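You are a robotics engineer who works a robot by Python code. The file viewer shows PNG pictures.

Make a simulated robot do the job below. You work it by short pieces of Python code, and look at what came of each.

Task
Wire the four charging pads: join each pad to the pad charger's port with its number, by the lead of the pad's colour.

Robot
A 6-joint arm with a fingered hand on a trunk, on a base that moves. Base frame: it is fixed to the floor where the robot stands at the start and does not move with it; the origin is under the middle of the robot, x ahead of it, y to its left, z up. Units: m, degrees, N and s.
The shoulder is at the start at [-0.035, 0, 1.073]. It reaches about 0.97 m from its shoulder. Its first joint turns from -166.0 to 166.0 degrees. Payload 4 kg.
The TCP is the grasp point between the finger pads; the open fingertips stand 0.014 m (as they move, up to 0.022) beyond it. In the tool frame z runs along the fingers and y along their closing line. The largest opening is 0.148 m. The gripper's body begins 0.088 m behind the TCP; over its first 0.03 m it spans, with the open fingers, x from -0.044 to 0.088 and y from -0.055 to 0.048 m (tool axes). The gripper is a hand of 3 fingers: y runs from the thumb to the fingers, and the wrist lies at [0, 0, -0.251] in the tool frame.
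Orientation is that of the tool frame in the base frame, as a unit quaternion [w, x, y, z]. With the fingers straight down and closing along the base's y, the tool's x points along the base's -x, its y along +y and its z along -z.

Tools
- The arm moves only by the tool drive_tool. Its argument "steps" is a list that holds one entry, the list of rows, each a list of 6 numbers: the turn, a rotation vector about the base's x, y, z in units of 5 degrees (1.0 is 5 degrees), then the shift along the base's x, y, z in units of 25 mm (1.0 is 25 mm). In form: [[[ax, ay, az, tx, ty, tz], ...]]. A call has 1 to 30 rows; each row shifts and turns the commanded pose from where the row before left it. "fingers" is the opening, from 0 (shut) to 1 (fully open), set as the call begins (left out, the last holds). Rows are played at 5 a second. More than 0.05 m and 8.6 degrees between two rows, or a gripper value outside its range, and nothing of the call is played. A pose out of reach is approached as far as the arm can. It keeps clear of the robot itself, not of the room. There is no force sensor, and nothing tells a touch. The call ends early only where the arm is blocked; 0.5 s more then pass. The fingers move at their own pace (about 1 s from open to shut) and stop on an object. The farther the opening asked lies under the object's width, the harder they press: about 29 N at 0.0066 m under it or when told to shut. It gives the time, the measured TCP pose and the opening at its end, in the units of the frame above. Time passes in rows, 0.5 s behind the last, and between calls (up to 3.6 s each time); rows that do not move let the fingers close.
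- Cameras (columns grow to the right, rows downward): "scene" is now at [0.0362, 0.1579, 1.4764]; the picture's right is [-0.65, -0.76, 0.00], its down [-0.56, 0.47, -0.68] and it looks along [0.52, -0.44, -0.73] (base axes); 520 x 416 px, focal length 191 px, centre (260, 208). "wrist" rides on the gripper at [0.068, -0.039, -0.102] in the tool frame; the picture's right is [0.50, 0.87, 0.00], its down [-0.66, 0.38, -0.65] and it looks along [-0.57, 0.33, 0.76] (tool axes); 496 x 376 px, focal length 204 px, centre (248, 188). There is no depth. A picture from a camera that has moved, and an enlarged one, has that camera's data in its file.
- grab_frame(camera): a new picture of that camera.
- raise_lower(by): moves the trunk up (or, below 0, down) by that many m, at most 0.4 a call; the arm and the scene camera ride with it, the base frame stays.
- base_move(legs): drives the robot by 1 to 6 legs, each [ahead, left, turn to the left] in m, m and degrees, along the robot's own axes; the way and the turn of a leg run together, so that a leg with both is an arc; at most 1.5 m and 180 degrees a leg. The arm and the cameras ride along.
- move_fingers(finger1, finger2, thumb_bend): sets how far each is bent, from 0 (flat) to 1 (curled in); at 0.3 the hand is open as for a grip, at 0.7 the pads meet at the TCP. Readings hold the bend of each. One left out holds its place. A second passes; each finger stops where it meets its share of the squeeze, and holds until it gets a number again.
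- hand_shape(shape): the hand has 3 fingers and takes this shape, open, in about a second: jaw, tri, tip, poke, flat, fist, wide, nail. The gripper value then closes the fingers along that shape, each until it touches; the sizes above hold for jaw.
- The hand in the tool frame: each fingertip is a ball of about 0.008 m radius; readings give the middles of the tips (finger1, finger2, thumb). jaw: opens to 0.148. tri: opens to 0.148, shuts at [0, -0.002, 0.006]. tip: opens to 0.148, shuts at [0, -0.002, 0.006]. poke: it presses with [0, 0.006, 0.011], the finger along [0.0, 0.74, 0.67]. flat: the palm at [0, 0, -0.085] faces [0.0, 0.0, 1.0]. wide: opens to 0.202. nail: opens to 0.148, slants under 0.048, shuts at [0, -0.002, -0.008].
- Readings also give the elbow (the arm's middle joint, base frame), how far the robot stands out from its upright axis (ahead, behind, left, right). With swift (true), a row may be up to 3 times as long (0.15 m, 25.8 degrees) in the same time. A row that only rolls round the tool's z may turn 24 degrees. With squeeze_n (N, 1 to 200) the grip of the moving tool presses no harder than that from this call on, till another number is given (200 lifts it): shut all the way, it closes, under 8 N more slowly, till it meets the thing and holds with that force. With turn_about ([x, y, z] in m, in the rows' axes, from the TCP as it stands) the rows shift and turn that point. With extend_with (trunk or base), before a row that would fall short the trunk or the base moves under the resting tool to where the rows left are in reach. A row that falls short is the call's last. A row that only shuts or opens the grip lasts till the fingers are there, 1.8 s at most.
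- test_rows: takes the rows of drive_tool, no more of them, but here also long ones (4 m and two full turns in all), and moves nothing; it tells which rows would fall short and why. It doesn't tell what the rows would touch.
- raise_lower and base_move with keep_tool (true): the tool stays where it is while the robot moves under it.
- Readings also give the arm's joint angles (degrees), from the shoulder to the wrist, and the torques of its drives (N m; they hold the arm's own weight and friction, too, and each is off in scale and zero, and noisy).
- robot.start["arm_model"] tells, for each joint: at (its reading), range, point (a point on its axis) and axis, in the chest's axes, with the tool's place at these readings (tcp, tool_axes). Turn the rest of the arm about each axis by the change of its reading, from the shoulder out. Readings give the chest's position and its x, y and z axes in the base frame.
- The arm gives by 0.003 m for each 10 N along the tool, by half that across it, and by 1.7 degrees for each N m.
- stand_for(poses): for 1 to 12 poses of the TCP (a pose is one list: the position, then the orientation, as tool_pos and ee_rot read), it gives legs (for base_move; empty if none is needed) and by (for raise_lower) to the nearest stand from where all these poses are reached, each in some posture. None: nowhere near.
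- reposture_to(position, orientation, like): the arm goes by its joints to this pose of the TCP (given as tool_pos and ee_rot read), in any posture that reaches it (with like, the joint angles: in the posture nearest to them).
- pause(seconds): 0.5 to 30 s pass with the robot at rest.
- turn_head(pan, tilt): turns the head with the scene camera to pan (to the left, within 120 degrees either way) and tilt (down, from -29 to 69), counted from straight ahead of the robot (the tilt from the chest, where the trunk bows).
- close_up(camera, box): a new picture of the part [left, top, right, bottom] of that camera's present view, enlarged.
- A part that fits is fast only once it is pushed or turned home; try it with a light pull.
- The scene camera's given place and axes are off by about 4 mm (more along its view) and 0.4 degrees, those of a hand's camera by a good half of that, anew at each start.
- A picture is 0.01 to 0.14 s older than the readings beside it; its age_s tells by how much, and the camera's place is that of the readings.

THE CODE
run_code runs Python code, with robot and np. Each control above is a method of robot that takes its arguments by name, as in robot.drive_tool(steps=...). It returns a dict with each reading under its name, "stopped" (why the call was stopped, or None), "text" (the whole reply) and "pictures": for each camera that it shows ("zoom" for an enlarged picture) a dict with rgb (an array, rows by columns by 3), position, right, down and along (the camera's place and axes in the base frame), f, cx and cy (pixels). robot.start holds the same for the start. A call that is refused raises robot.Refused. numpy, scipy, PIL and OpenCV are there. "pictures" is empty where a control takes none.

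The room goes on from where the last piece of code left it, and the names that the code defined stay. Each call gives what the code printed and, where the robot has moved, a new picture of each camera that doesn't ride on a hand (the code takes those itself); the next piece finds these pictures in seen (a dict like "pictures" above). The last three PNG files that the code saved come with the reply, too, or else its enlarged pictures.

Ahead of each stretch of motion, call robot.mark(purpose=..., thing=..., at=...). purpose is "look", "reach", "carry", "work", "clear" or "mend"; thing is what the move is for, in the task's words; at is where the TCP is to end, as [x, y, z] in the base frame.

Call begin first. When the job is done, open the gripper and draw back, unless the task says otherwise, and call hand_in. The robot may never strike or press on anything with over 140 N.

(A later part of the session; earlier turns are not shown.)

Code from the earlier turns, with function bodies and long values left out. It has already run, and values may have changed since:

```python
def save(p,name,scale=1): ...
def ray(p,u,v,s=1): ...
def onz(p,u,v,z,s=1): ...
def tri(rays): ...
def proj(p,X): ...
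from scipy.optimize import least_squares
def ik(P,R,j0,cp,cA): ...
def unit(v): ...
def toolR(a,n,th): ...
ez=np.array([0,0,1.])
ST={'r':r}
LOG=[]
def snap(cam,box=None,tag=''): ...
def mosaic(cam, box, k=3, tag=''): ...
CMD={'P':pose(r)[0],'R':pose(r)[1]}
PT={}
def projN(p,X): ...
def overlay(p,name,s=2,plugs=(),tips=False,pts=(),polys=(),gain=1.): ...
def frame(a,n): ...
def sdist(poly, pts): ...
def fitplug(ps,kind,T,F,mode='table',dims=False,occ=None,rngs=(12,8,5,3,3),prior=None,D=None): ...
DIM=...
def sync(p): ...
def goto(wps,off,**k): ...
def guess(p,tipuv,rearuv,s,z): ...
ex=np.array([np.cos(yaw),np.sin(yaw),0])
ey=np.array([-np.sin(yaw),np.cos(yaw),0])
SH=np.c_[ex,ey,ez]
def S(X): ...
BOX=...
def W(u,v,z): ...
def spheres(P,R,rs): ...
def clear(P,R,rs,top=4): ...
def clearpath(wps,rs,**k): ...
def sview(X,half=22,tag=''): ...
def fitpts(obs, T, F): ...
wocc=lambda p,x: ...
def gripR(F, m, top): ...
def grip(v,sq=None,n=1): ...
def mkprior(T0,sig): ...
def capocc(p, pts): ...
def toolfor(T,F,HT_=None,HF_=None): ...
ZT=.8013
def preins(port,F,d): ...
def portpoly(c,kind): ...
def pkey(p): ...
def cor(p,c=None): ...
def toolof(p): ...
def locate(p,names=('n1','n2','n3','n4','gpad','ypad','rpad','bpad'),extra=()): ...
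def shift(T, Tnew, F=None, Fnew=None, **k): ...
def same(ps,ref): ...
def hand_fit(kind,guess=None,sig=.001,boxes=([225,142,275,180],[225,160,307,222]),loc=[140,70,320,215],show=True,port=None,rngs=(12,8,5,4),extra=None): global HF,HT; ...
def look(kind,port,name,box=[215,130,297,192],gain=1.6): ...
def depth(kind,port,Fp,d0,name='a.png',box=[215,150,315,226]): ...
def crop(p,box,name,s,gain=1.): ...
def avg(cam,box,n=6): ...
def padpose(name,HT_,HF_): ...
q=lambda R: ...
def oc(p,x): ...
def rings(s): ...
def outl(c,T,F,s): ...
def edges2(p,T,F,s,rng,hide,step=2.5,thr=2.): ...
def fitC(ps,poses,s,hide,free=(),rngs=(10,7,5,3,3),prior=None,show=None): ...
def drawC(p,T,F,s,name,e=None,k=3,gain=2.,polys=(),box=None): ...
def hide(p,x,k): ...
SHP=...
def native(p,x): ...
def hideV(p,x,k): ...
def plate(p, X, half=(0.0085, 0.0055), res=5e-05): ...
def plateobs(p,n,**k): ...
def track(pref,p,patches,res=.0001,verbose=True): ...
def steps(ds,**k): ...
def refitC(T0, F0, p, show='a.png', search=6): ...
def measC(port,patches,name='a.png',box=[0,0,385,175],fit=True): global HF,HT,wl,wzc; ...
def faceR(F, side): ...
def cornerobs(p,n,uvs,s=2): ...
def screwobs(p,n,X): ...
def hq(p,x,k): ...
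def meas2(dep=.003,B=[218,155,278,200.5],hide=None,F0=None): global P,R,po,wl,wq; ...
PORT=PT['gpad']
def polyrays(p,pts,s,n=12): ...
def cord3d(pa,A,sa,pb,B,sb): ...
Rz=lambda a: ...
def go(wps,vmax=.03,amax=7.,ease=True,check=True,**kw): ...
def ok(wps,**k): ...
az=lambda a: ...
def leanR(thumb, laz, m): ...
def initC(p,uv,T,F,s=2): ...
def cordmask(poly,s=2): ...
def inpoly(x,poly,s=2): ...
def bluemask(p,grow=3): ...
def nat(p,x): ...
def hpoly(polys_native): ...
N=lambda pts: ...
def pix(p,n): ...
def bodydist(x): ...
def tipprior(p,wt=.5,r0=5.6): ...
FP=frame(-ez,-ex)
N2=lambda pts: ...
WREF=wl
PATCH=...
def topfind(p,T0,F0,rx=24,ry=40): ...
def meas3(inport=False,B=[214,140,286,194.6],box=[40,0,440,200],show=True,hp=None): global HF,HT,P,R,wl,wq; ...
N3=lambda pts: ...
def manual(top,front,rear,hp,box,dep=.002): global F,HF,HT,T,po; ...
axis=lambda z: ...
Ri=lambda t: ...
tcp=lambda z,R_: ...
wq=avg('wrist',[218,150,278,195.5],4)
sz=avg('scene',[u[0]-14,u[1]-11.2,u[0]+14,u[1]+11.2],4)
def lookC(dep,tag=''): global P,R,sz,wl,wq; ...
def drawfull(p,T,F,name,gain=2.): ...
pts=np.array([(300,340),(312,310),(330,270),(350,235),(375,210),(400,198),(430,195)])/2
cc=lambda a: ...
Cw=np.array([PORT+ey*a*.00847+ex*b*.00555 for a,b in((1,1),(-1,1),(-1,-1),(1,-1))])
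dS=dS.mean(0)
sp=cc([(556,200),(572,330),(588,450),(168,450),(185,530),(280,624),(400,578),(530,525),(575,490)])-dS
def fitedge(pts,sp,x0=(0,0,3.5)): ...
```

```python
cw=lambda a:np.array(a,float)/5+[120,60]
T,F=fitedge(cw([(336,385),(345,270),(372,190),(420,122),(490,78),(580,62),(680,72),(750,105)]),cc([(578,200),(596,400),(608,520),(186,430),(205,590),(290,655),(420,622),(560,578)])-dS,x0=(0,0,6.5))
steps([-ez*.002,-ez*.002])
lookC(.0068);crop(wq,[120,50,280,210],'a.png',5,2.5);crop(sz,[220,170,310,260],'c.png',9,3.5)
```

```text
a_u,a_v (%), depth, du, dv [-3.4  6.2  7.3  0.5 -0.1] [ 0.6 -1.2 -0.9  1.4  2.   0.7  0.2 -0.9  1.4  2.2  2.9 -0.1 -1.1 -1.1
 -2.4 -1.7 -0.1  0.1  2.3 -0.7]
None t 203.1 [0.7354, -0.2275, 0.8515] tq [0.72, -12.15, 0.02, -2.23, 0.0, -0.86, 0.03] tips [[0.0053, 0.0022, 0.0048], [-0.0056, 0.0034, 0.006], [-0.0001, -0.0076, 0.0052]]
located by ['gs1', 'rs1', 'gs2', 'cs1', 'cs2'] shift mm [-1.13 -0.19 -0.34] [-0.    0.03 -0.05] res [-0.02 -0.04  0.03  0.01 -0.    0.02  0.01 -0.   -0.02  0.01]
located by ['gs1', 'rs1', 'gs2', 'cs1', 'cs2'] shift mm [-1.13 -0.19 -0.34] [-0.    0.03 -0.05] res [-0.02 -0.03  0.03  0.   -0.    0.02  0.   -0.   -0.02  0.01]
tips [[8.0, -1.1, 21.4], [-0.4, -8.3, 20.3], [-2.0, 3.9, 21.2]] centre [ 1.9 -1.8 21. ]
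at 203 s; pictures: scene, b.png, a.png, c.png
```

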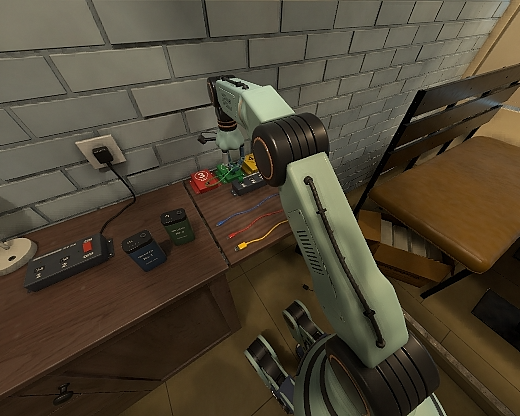

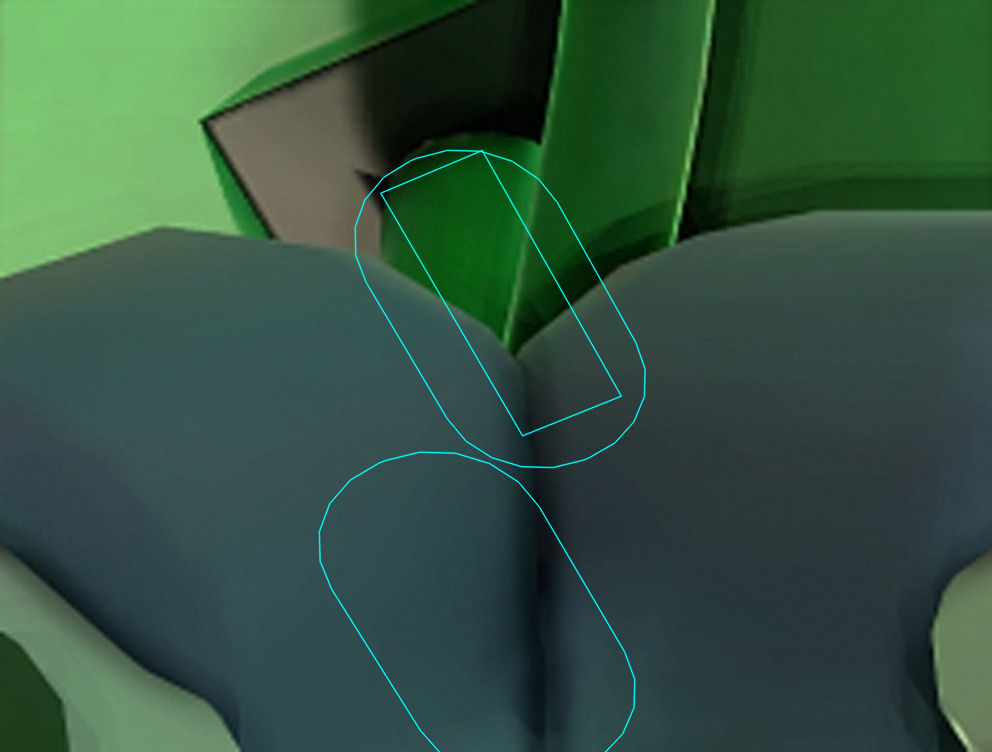

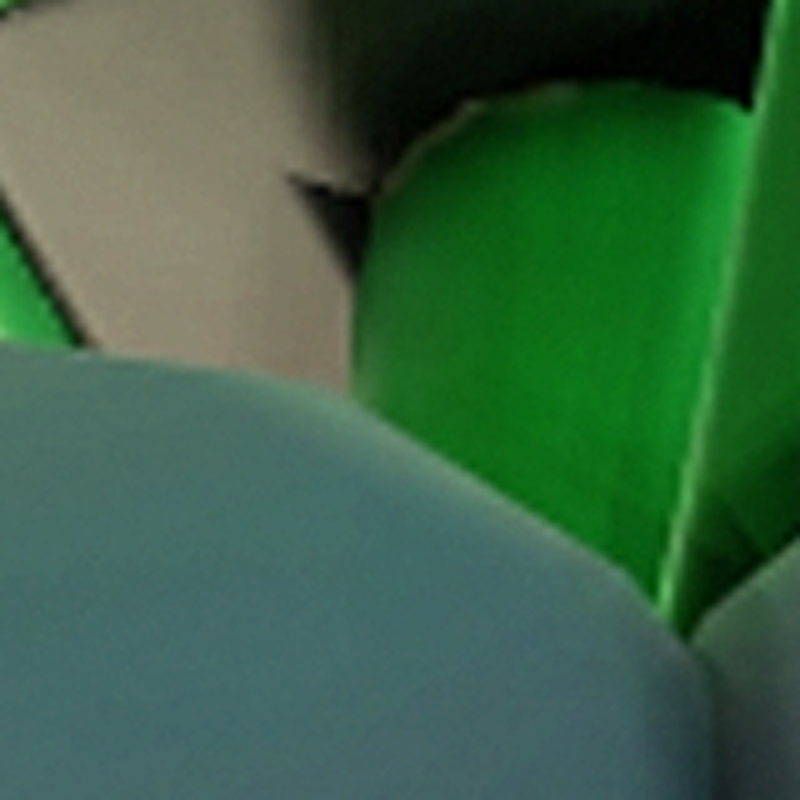

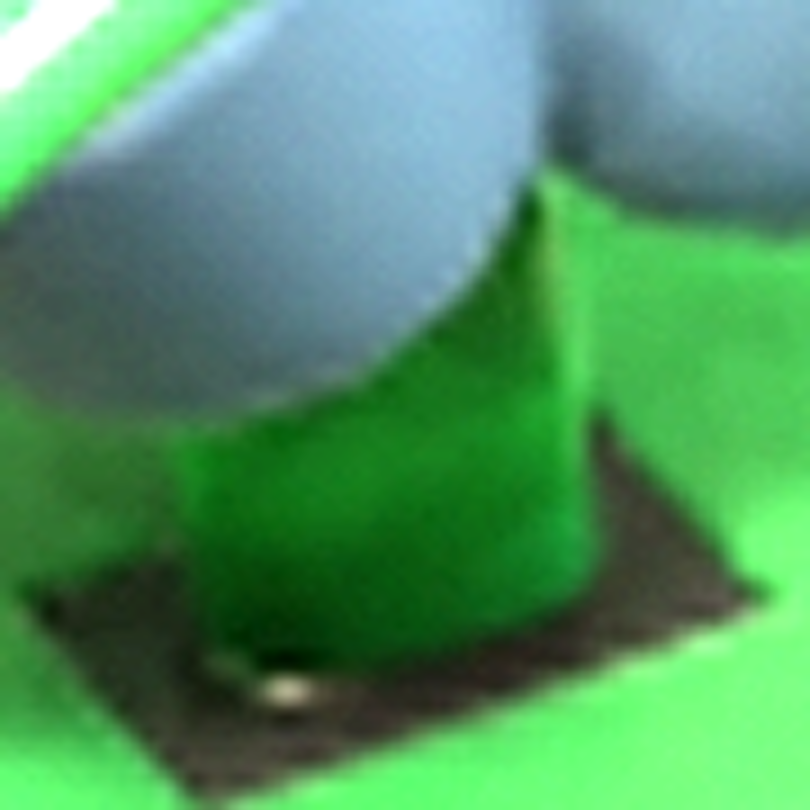

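```python
robot.mark(purpose='clear',thing='green lead, small plug',at=[float(x) for x in CMD['P']+ez*.05])
steps([ez*.005,ez*.006])
r=go([(CMD['P']+ez*.04,CMD['R'])],vmax=.015,fingers=.2)
wl=mosaic('wrist',[40,0,470,200],4,'loc');track(WREF,wl,PATCH,verbose=False);P,R=toolof(wl)
u0=proj(cor(wl),PORT+ez*.012)/4+[40,0];wq=avg('wrist',[u0[0]-24,u0[1]-18,u0[0]+24,u0[1]+18.4],4);same([wq],wl);drawC(wq,PORT-ez*.0072,FP,SHP,'a.png',k=2,gain=1.6)
s=snap('scene');u=proj(cor(s),PORT+ez*.008);sz=avg('scene',[u[0]-8,u[1]-6.4,u[0]+8,u[1]+6.4],6);overlay(sz,'b.png',2,gain=1.8)
u=proj(cor(s),PORT+ez*.02+ey*.03);sz2=avg('scene',[u[0]-40,u[1]-32,u[0]+40,u[1]+32],3);overlay(sz2,'c.png',2,gain=1.3)
```

```text
None t 204.0 [0.7371, -0.2273, 0.8538] tq [1.92, -21.56, 0.12, -7.57, 0.05, -0.12, -0.02] tips [[0.0053, 0.0022, 0.0048], [-0.0056, 0.0034, 0.006], [-0.0001, -0.0076, 0.0052]]
rows 3 t 205.0 pos [ 0.7362 -0.2284  0.8922] err mm [-1.6  0.1 -2.9] deg [ 0.13 -0.05  0.2 ] j [15.3, 33.9, 0.0, 40.7, 3.5, 93.1, 48.6] tq [1.87, -22.56, 0.0, -7.36, 0.06, 0.01, -0.02] bend [0.62, 0.62, 0.62] tips [[0.0189, 0.0117, 0.0061], [-0.0189, 0.0114, 0.0064], [-0.0001, -0.0236, 0.006]]
located by ['gs1', 'rs1', 'gs2', 'cs1', 'cs2'] shift mm [-1.26 -1.99 -0.04] [-0.03  0.01 -0.2 ] res [-0.01 -0.02  0.03  0.02  0.02  0.04 -0.   -0.02 -0.03 -0.02]
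located by ['gs1', 'rs1', 'gs2', 'cs1', 'cs2'] shift mm [-1.26 -1.99 -0.04] [-0.03  0.01 -0.2 ] res [-0.02 -0.02  0.03  0.02  0.02  0.04 -0.   -0.02 -0.03 -0.02]
at 205 s; pictures: scene, a.png, b.png, c.png
```

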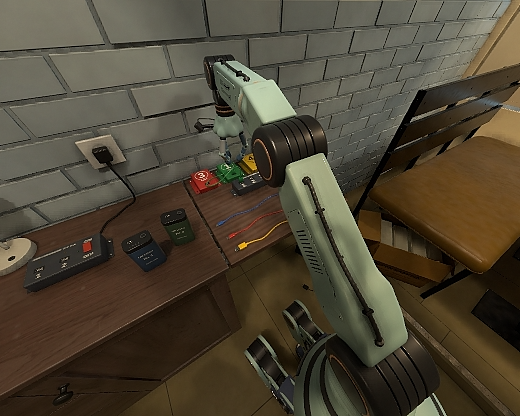

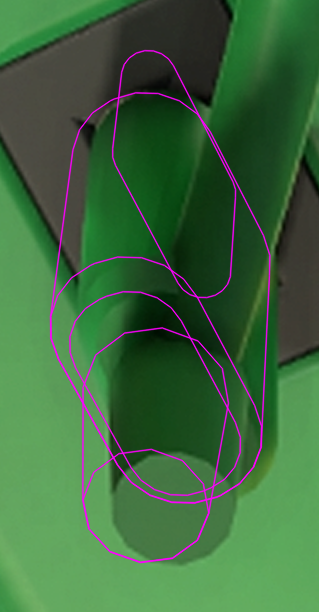

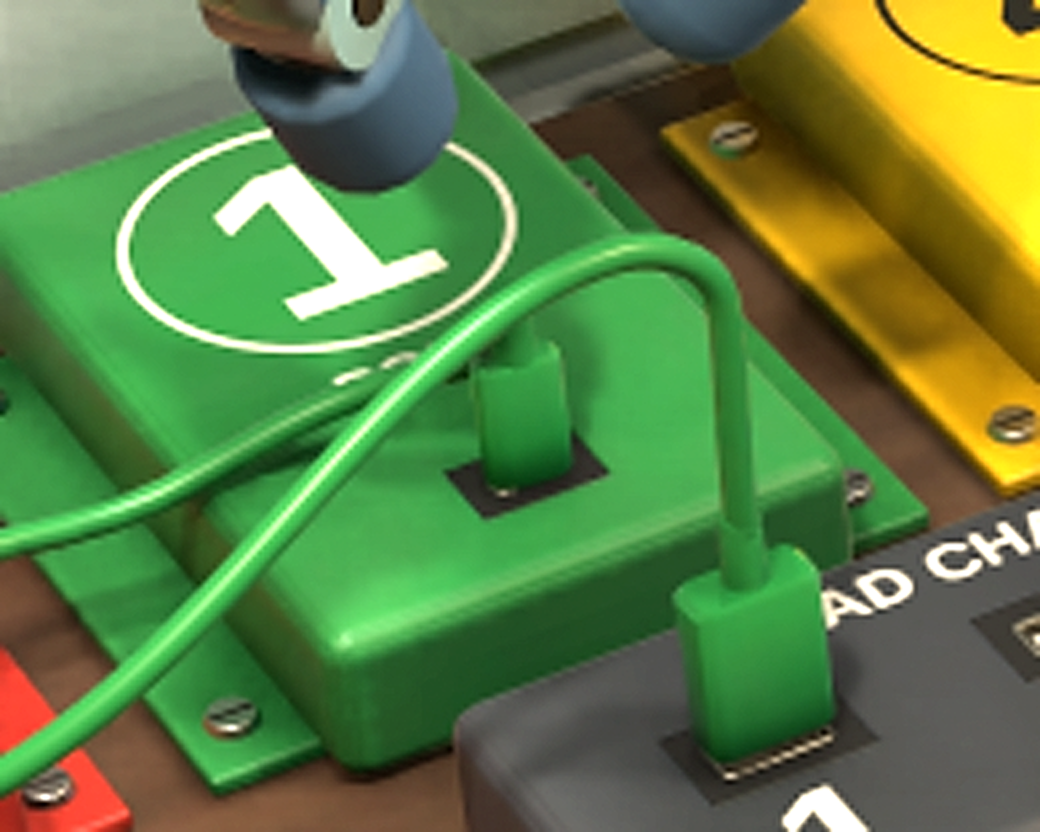

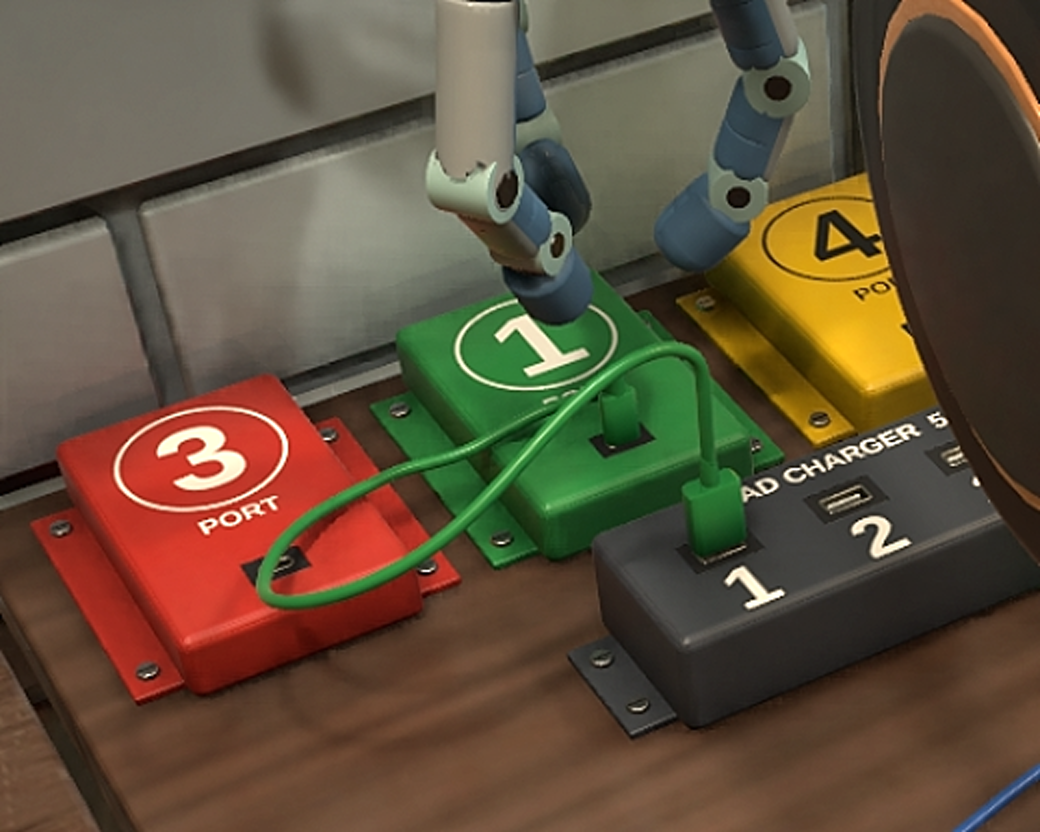

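```python
BOX['gC']=([.752,-.131,.824],[.760,-.119,.851])
pw=[p for p in LOG if p['cam']=='wrist' and p['f']<210 and abs(p['t']-114.2)<.15][0]
for nm,uv in dict(end=(35,118),loop=(140,170),adapter=(250,200),plug=(380,190),wheel1=(340,60),wheel2=(300,115),boxL=(315,272),boxR=(465,265)).items(): print(nm,onz(cor(pw),*uv,.01 if 'wheel' not in nm else .08,2).round(3))
s=snap('scene');save(mosaic('scene',[200,80,520,400],3),'a.png')
print([ (k,S(v).round(4)) for k,v in PT.items() if k in('bCt','rCt','yAt')], S(np.array([.531,-.452,.805])),S(np.array([.483,-.452,.805])))
```

```text
end [-0.146 -0.438  0.01 ]
loop [-0.021 -0.493  0.01 ]
adapter [ 0.152 -0.515  0.01 ]
plug [ 0.398 -0.445  0.01 ]
wheel1 [ 0.317 -0.227  0.08 ]
wheel2 [ 0.257 -0.318  0.08 ]
boxL [ 0.269 -0.665  0.01 ]
boxR [ 0.618 -0.59   0.01 ]
[('bCt', array([0.5841, 0.0238, 0.8053])), ('rCt', array([0.5159, 0.021 , 0.8053])), ('yAt', array([0.4689, 0.0188, 0.8078]))] [ 0.5865 -0.3772  0.805 ] [ 0.5389 -0.3836  0.805 ]
at 205 s; pictures: a.png
```

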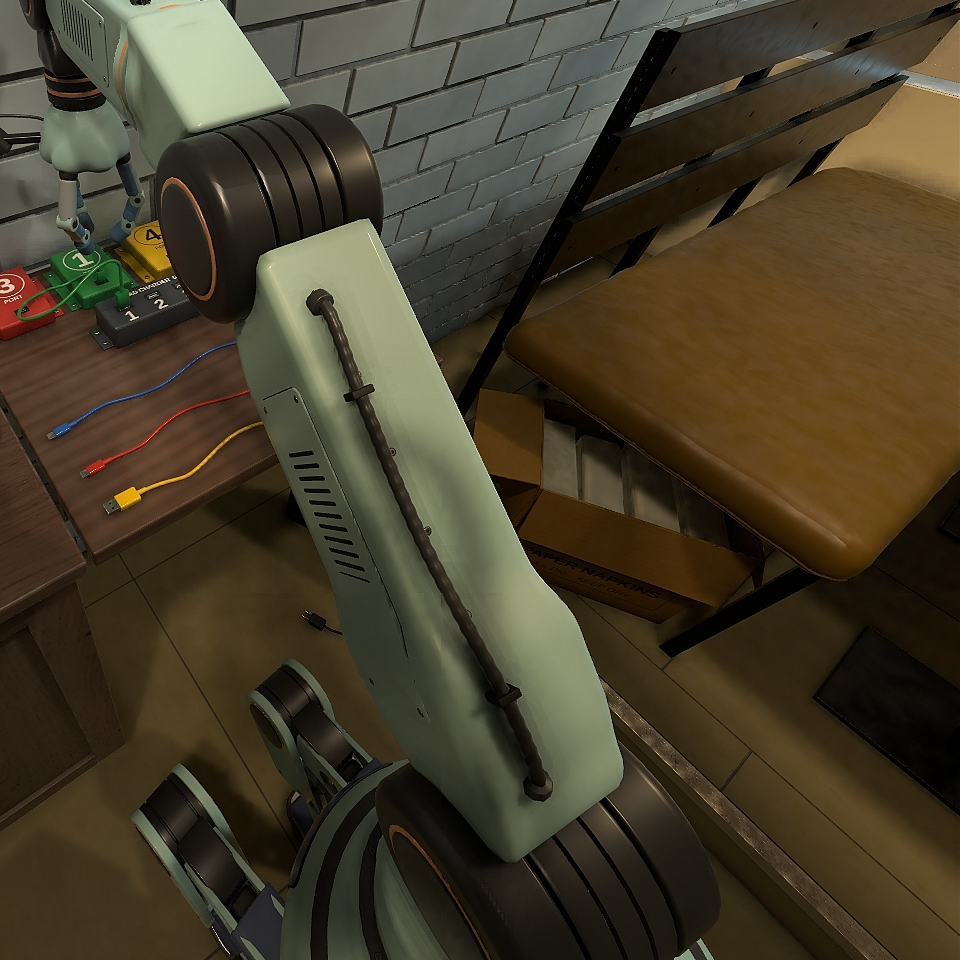

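```python
m_=LOG[-1];pw=[p for p in LOG if p['cam']=='wrist' and p['f']<210 and abs(p['t']-170.1)<.15][0];pw2=[p for p in LOG if p['cam']=='wrist' and p['f']<210 and abs(p['t']-114.2)<.15][0]
print('right knee',tri([ray(cor(m_),275,668),ray(cor(pw),428,125,2)]),tri([ray(cor(m_),275,668),ray(cor(pw2),342,60,2)]))
print('seat corner',tri([ray(cor(m_),505,345),ray(cor(pw),520,517,2)]),onz(cor(m_),505,345,.46),onz(cor(m_),840,578,.42),onz(cor(m_),665,652,0))
for z in (.85,.9,.95): print('post top',onz(cor(m_),665,30,z))
cpH=np.array([.0647,-.0802,1.0781]);cAH=np.array([[0.9857,0,-0.1685],[0,1,0],[0.1685,0,0.9857]]).T
def reach(P,R,dx=0,dy=0,j0=[30,40,0,70,0,60,0]):
    j,e=ik(P,R,j0,cpH+[dx,dy,0],cAH);return j.round(0).tolist(),round(e,3)
for dx in (0,.04,.06):
    print(dx,'bpad',reach(PT['bpad']+ez*.04,toolR(-ez,az(150),90),dx),'\n   lift',reach(W(.58,-.53,1.07),leanR(180,180,15),dx),reach(W(.58,-.5,1.14),leanR(180,160,20),dx),'\n   Agrasp',reach(W(.586,-.47,.76),leanR(-90,-90,12),dx),reach(W(.48,-.47,.76),leanR(-90,-90,12),dx))
```

```text
right knee (array([ 0.332 , -0.1889,  0.3767]), [0.008950610064431335, 0.008950610064431229]) (array([ 0.3249, -0.1664,  0.4474]), [0.010495091372368271, 0.010495091372368403])
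seat corner (array([ 0.4229, -0.9244,  0.4927]), [0.015550697439625177, 0.015550697439624974]) [ 0.4437 -0.9893  0.46  ] [-0.1482 -0.9456  0.42  ] [-0.1316 -0.9674  0.    ]
post top [ 0.6509 -1.7825  0.85  ]
post top [ 0.5989 -1.5609  0.9   ]
post top [ 0.5468 -1.3393  0.95  ]
0 bpad ([31.0, 61.0, 0.0, 36.0, 5.0, 75.0, 6.0], np.float64(0.0)) 
   lift ([60.0, 35.0, 0.0, 59.0, 21.0, 72.0, -56.0], np.float64(0.0)) ([58.0, 24.0, 0.0, 68.0, 19.0, 66.0, -54.0], np.float64(0.0)) 
   Agrasp ([51.0, 62.0, 0.0, 58.0, 18.0, 63.0, -143.0], np.float64(0.0)) ([58.0, 52.0, 0.0, 82.0, 20.0, 52.0, -154.0], np.float64(0.0))
0.04 bpad ([33.0, 52.0, 0.0, 55.0, 6.0, 65.0, 3.0], np.float64(0.0)) 
   lift ([63.0, 32.0, 0.0, 67.0, 22.0, 70.0, -61.0], np.float64(0.0)) ([62.0, 20.0, 0.0, 74.0, 21.0, 65.0, -59.0], np.float64(0.0)) 
   Agrasp ([53.0, 58.0, 0.0, 67.0, 19.0, 59.0, -147.0], np.float64(0.0)) ([61.0, 50.0, 0.0, 87.0, 21.0, 49.0, -159.0], np.float64(0.0))
0.06 bpad ([34.0, 49.0, 0.0, 62.0, 6.0, 62.0, 1.0], np.float64(0.0)) 
   lift ([65.0, 30.0, 0.0, 70.0, 23.0, 69.0, -63.0], np.float64(0.0)) ([64.0, 19.0, 0.0, 77.0, 22.0, 65.0, -61.0], np.float64(0.0)) 
   Agrasp ([55.0, 57.0, 0.0, 71.0, 19.0, 57.0, -149.0], np.float64(0.0)) ([63.0, 50.0, 0.0, 90.0, 21.0, 48.0, -161.0], np.float64(0.0))
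at 205 s; pictures: none, as the robot has not moved
```

```python
ps=[p for p in LOG if p['cam']=='scene' and abs(p['t']-170.1)<.15 and 800<p['f']<900][0]
TA,FA=guess(ps,(957,172),(893,198),2,.805);print(S(TA),SH.T@FA[:,2])
def pinchpose(T,F,d=.024,zt=.0075,th=28,r_=.015):
    R=toolR(F[:,2],ez,th);c=T-F[:,2]*d;c[2]=ZT+zt;return c-R@[0,r_/2,.006],R
Pq,Rq=pinchpose(TA,FA);print(S(Pq))
R0=CMD['R'];mid=Rz(75)@R0
wps=[(W(.735,-.16,.935),Rz(25)@R0),(W(.66,-.26,.94),Rz(95)@R0),(Pq+ez*.06+ey*.015,Rq),(Pq+ez*.03+ey*.005,Rq)]
robot.mark(purpose='reach',thing='blue lead, large plug',at=[float(x) for x in Pq])
off=sync(wl);print(off[0]*1000,clearpath(wps,[.023]*3))
r=goto(wps,(off[0],np.eye(3)),vmax=.03,amax=8,fingers=.2)
w=snap('wrist');u0=proj(cor(w),TA-FA[:,2]*.018);wq=avg('wrist',[u0[0]-50,u0[1]-38,u0[0]+50,u0[1]+38],3)
overlay(w,'a.png',2,[('A',TA,FA)],gain=1.2);overlay(wq,'b.png',2,[('A',TA,FA)],gain=1.5)
```

```text
[ 0.5865 -0.3802  0.805 ] [-0.0421 -0.9991 -0.    ]
[ 0.5873 -0.36    0.8176]
[ 1.4462 -0.3751  2.2916] [(np.float64(25.7), 'wrist', 'wall', 0), (np.float64(27.4), 'tip0', 'shelf', 23), (np.float64(29.5), 'wrist', 'wall', 1)]
rows 20 t 209.4 pos [ 0.5353 -0.4317  0.8487] err mm [-0.9 -1.3 -1.2] deg [-0.11  0.16  0.22] j [31.7, 10.3, 0.0, 96.0, -23.7, 54.0, -97.6] tq [2.22, -15.89, 0.15, -7.0, -0.46, -0.23, 0.02] bend [0.62, 0.62, 0.62] tips [[0.0201, 0.0106, 0.0058], [-0.0203, 0.011, 0.0061], [-0.0001, -0.0236, 0.006]]
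at 209 s; pictures: scene, a.png, b.png
```

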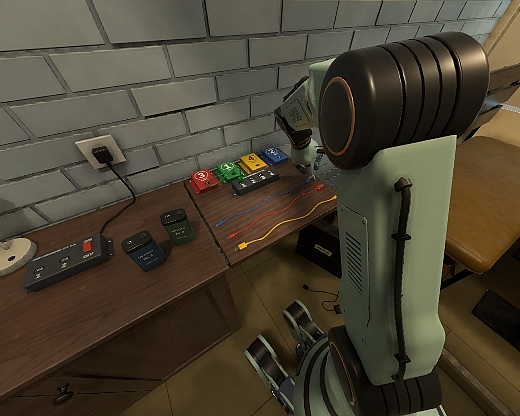

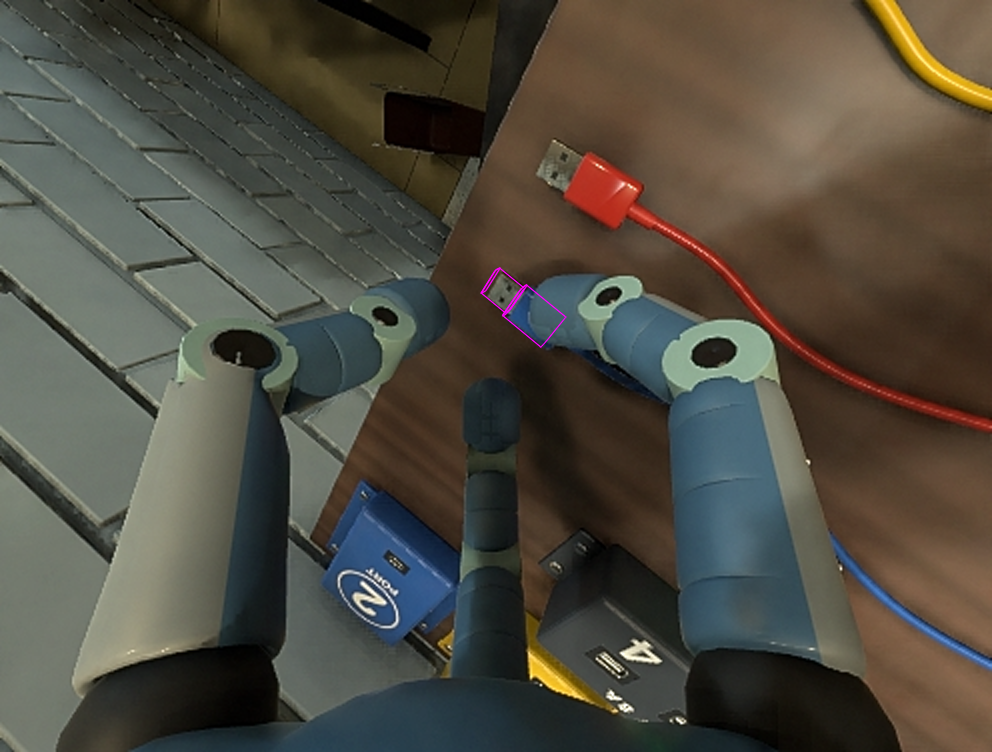

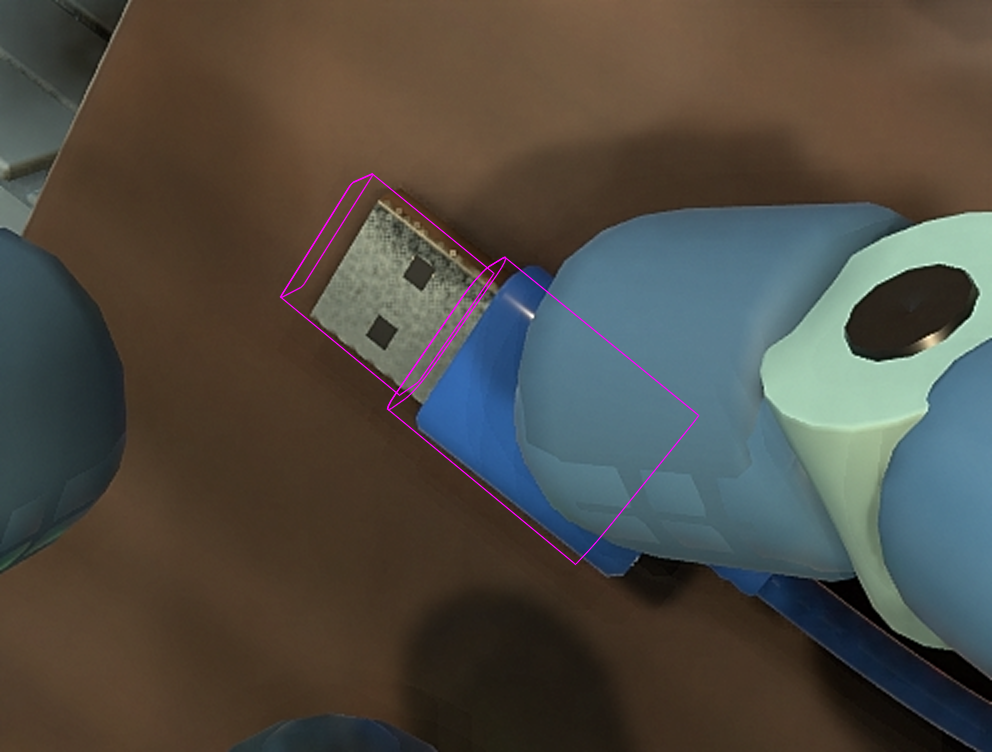

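```python
print(BOX); print(DIM); print(ST['r']['text'])
w=snap('wrist');sc=snap('scene')
overlay(w,'a.png',2,[('A',TA,FA)],tips=True,gain=1.3)
overlay(sc,'b.png',2,[('A',TA,FA)],gain=1.2)
```

```text
{'shelf': ([0.438, -0.405, 0.777], [0.85, 0.045, 0.8018]), 'charger': ([0.654, -0.268, 0.8018], [0.708, -0.091, 0.837]), 'wall': ([0.855, -2, 0], [1.2, 2, 3]), 'sideboard': ([0.445, 0.055, 0], [0.85, 1.5, 0.8038]), 'bank': ([0.55, 0.1, 0.8018], [0.66, 0.26, 0.92]), 'gpad': ([0.741, np.float64(-0.1593153013266643), 0.8018], [0.846, np.float64(-0.0913153013266643), 0.825]), 'bpad': ([0.741, np.float64(-0.3744985799684054), 0.8018], [0.846, np.float64(-0.30649857996840546), 0.825]), 'rpad': ([0.741, np.float64(-0.05163852673719654), 0.8018], [0.846, np.float64(0.016361473262803468), 0.825]), 'ypad': ([0.741, np.float64(-0.26707059772801317), 0.8018], [0.846, np.float64(-0.19907059772801317), 0.825]), 'gA': ([0.679, -0.128, 0.836], [0.689, -0.111, 0.875]), 'gC': ([0.752, -0.131, 0.824], [0.76, -0.119, 0.851])}
{'C': {'m': (0.00815, 0.0024, 0.00119, 0.0073), 'b': (0.011, 0.006, 0.0026, 0.0158)}, 'A': {'m': (0.0118, 0.0044, 0.0004, 0.0127), 'b': (0.01505, 0.0075, 0.0023, 0.0199)}}
t: 209.4
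tool_pos: [0.5353, -0.4317, 0.8487]
ee_rot: [-0.022, 0.083, 0.966, -0.242]
width: 0.0298
shape: jaw
bend: [0.62, 0.62, 0.62]
fingertips: [[0.0201, 0.0106, 0.0058], [-0.0203, 0.011, 0.0061], [-0.0001, -0.0236, 0.006]]
joint angles: [31.7, 10.3, 0.0, 96.0, -23.7, 54.0, -97.6]
joint torques: [2.22, -15.89, 0.15, -7.0, -0.46, -0.23, 0.02]
elbow: [0.2866, -0.1358, 1.1972]
joints allow a turn about the tool's z of: [270.0, -70.0]
trunk travel left (down, up): [-0.025, 0.292]
robot x, y, heading: [0.1291, -0.0757, -0.1]
stands out: [0.481, 0.311, 0.359, 0.394]
chest position: [0.0845, -0.0808, 0.8772]
chest axes: [[0.9702, 0.0001, -0.2423], [-0.0001, 1.0, 0.0], [0.2423, 0.0, 0.9702]]
head pan, tilt: [-40.4, 47.0]
at 209 s; pictures: a.png, b.png
```

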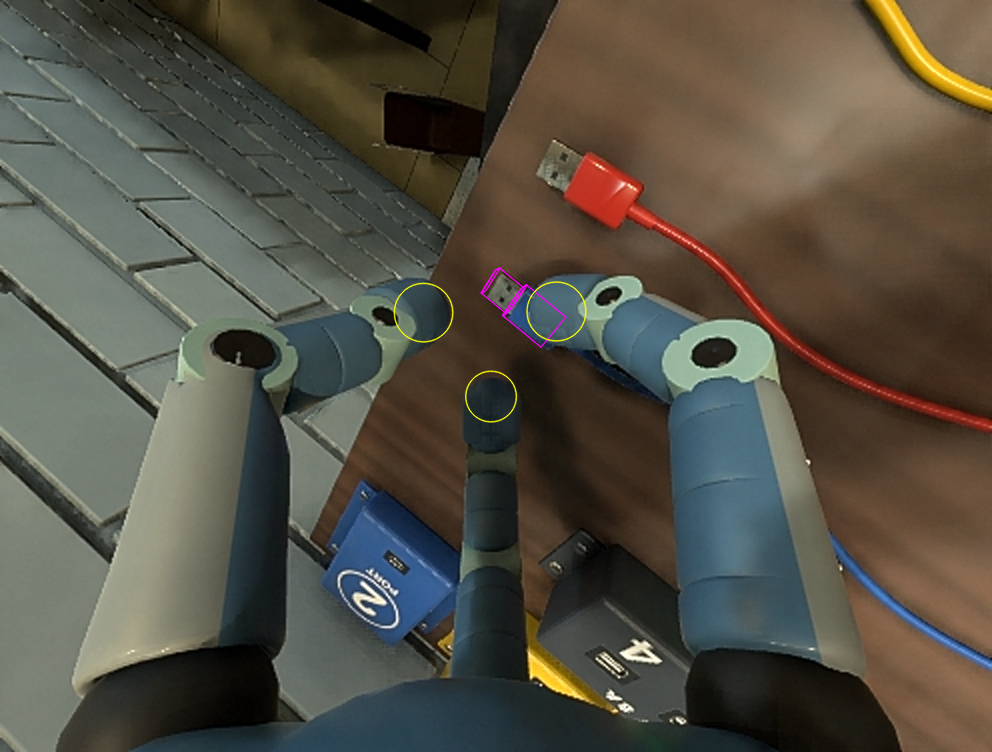

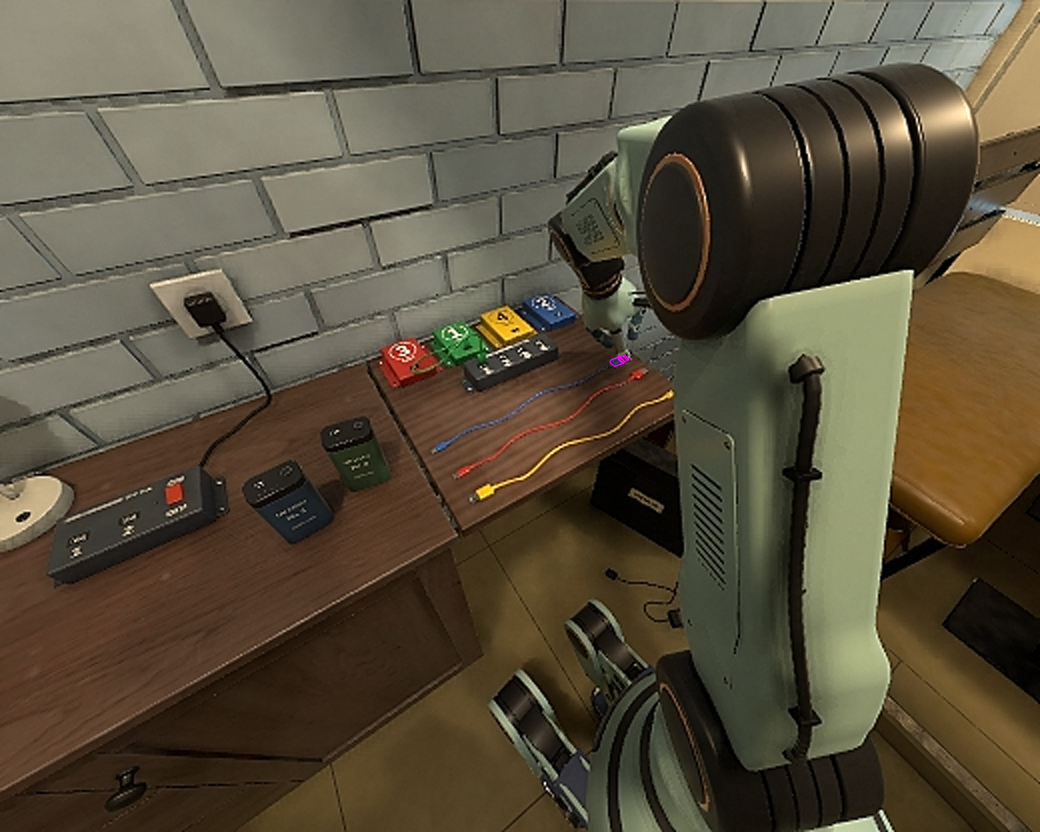

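```python
wq=avg('wrist',[228,122,311,185],4)
print(S(TA),FA[:,2],SH.T@FA[:,2])
T1,F1,_=fitplug([wq],'A',TA+0.0025*ey,FA,mode='table',occ=capocc)
print(S(T1),SH.T@F1[:,2])
overlay(wq,'a.png',2,[('A',T1,F1)],gain=1.8)
sq=avg('scene',[285,160,337,202],4)
overlay(sq,'b.png',2,[('A',T1,F1)],gain=1.5)
print(CMD['P'],toolof(wq)[0])
```

```text
[ 0.5865 -0.3802  0.805 ] [-0.1749 -0.9846 -0.    ] [-0.0421 -0.9991 -0.    ]
fit [ 0.5305 -0.4526  0.805 ] a [-0.1651 -0.9863 -0.    ] n [-0. -0.  1.] med res 0.46 n 179 
[ 0.5861 -0.3779  0.805 ] [-0.0322 -0.9995 -0.    ]
[ 0.5362 -0.4304  0.8499] [ 0.5334 -0.4309  0.8493]
at 209 s; pictures: a.png, b.png
```

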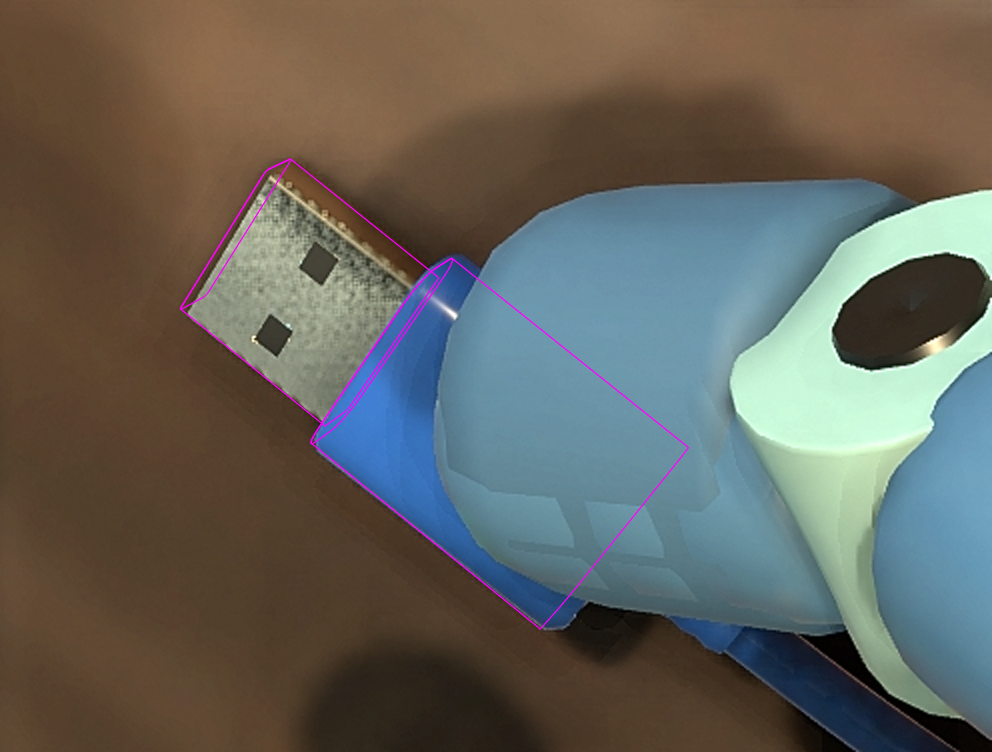

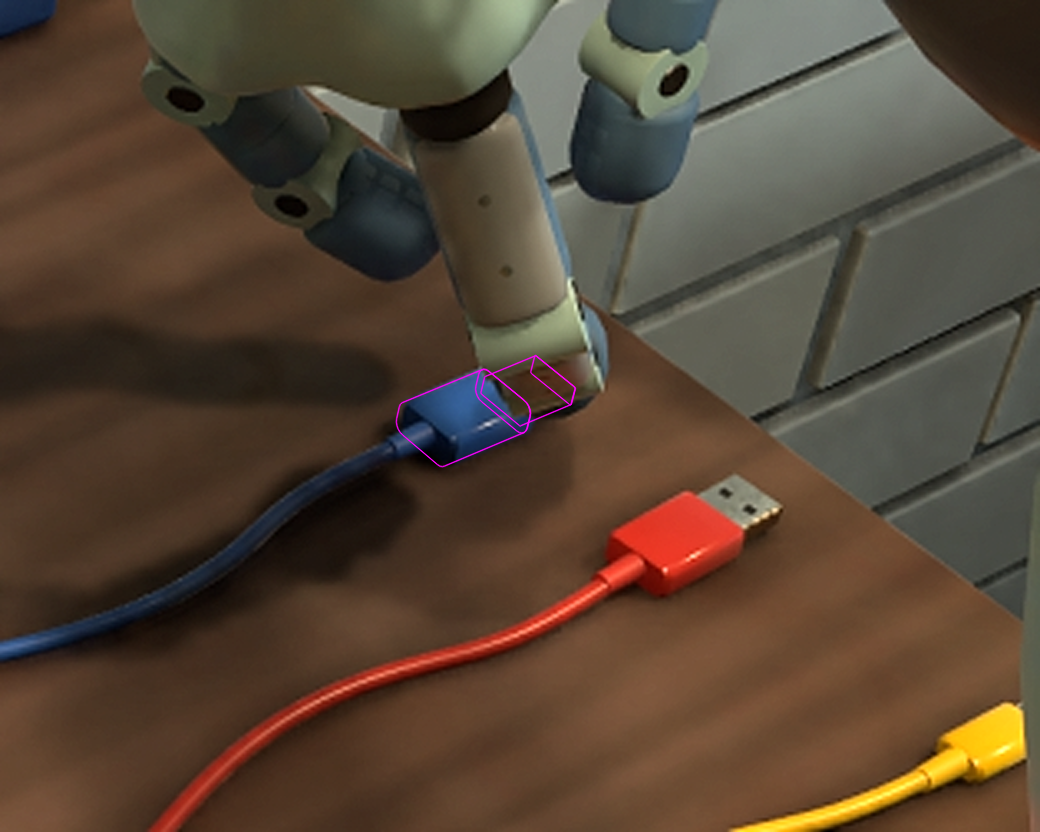

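```python
TA,FA=T1,F1
off=sync(wq)
Pq,Rq=pinchpose(TA,FA,d=.0245,zt=.0075,th=28)
print(Pq,S(Pq),off[0])
robot.mark(purpose="reach",thing="blue lead, large plug",at=[float(x) for x in Pq])
Pq2=Pq.copy();Pq2[2]=max(Pq[2],0.8175)
print(Pq2)
goto([(Pq2+[0,0,.012],Rq),(Pq2,Rq)],off,vmax=.012)
w=avg('wrist',[190,110,330,216],2);overlay(w,'a.png',2,[('A',TA,FA)],tips=True,gain=1.6)
sq=avg('scene',[285,160,337,202],3);overlay(sq,'b.png',2,gain=1.5)
```

```text
[ 0.5339 -0.4322  0.8176] [ 0.5868 -0.3572  0.8176] [0.0028 0.0005 0.0006]
[ 0.5339 -0.4322  0.8176]
rows 3 t 210.4 pos [ 0.5372 -0.4305  0.8197] err mm [0.5 1.3 1.5] deg [-0.44  0.18 -0.25] j [31.0, 12.3, 0.0, 98.2, -25.3, 50.3, -94.6] tq [1.84, -13.31, 0.35, -5.18, -0.02, -0.2, 0.02] bend [0.63, 0.63, 0.62] tips [[0.0189, 0.0094, 0.0046], [-0.0188, 0.01, 0.0052], [-0.0001, -0.0236, 0.006]]
at 210 s; pictures: scene, a.png, b.png
```

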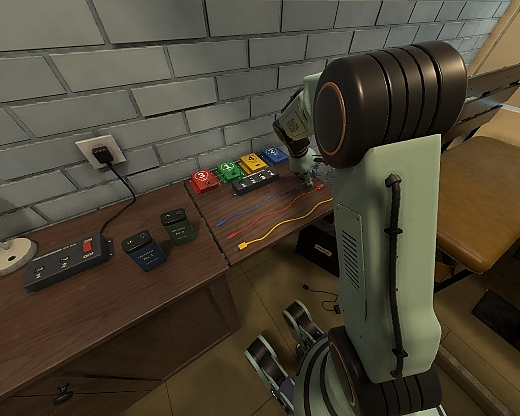

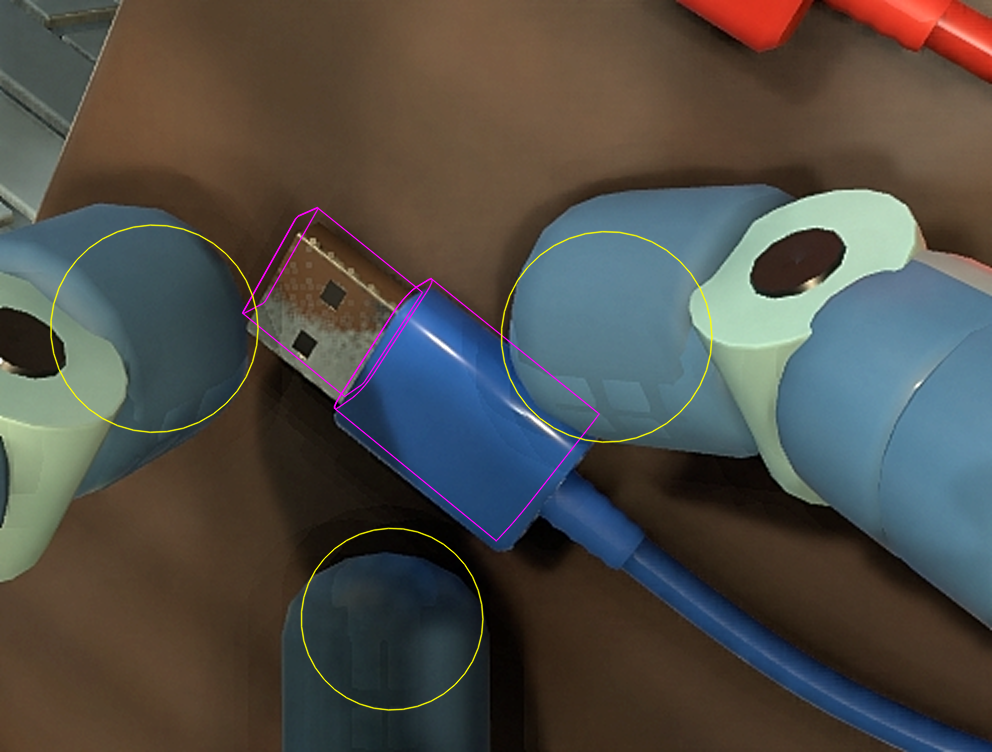

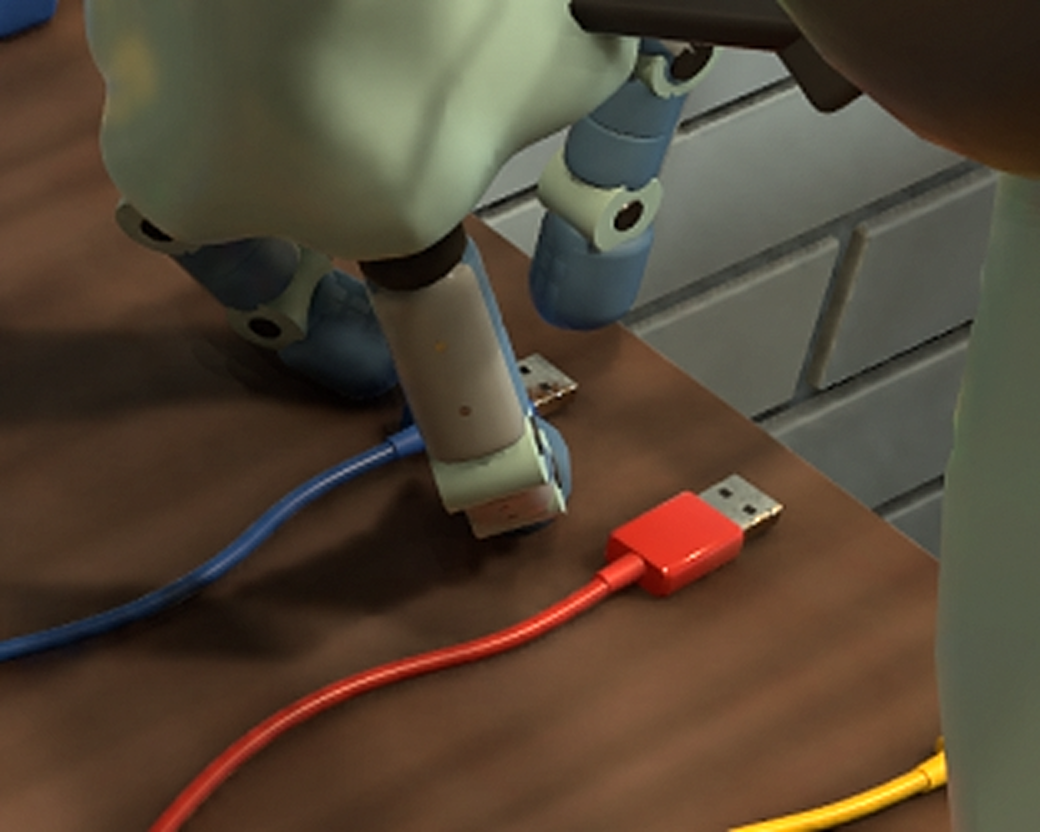

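```python
grip(0.06,8,3)
w=avg('wrist',[190,110,330,216],2);overlay(w,'a.png',2,[('A',TA,FA)],tips=True,gain=1.6)
sq=avg('scene',[285,160,337,202],3);overlay(sq,'b.png',2,gain=1.5)
```

```text
None t 215.9 pos [0.536, -0.4303, 0.8182] width 0.0179 bend [0.69, 0.69, 0.66] tips [[0.012, 0.0045, 0.0049], [-0.0121, 0.0045, 0.0038], [0.0003, -0.01, 0.0024]] tq [2.69, -15.36, 0.13, -6.33, -0.43, -0.07, -0.03]
at 217 s; pictures: scene, a.png, b.png
```

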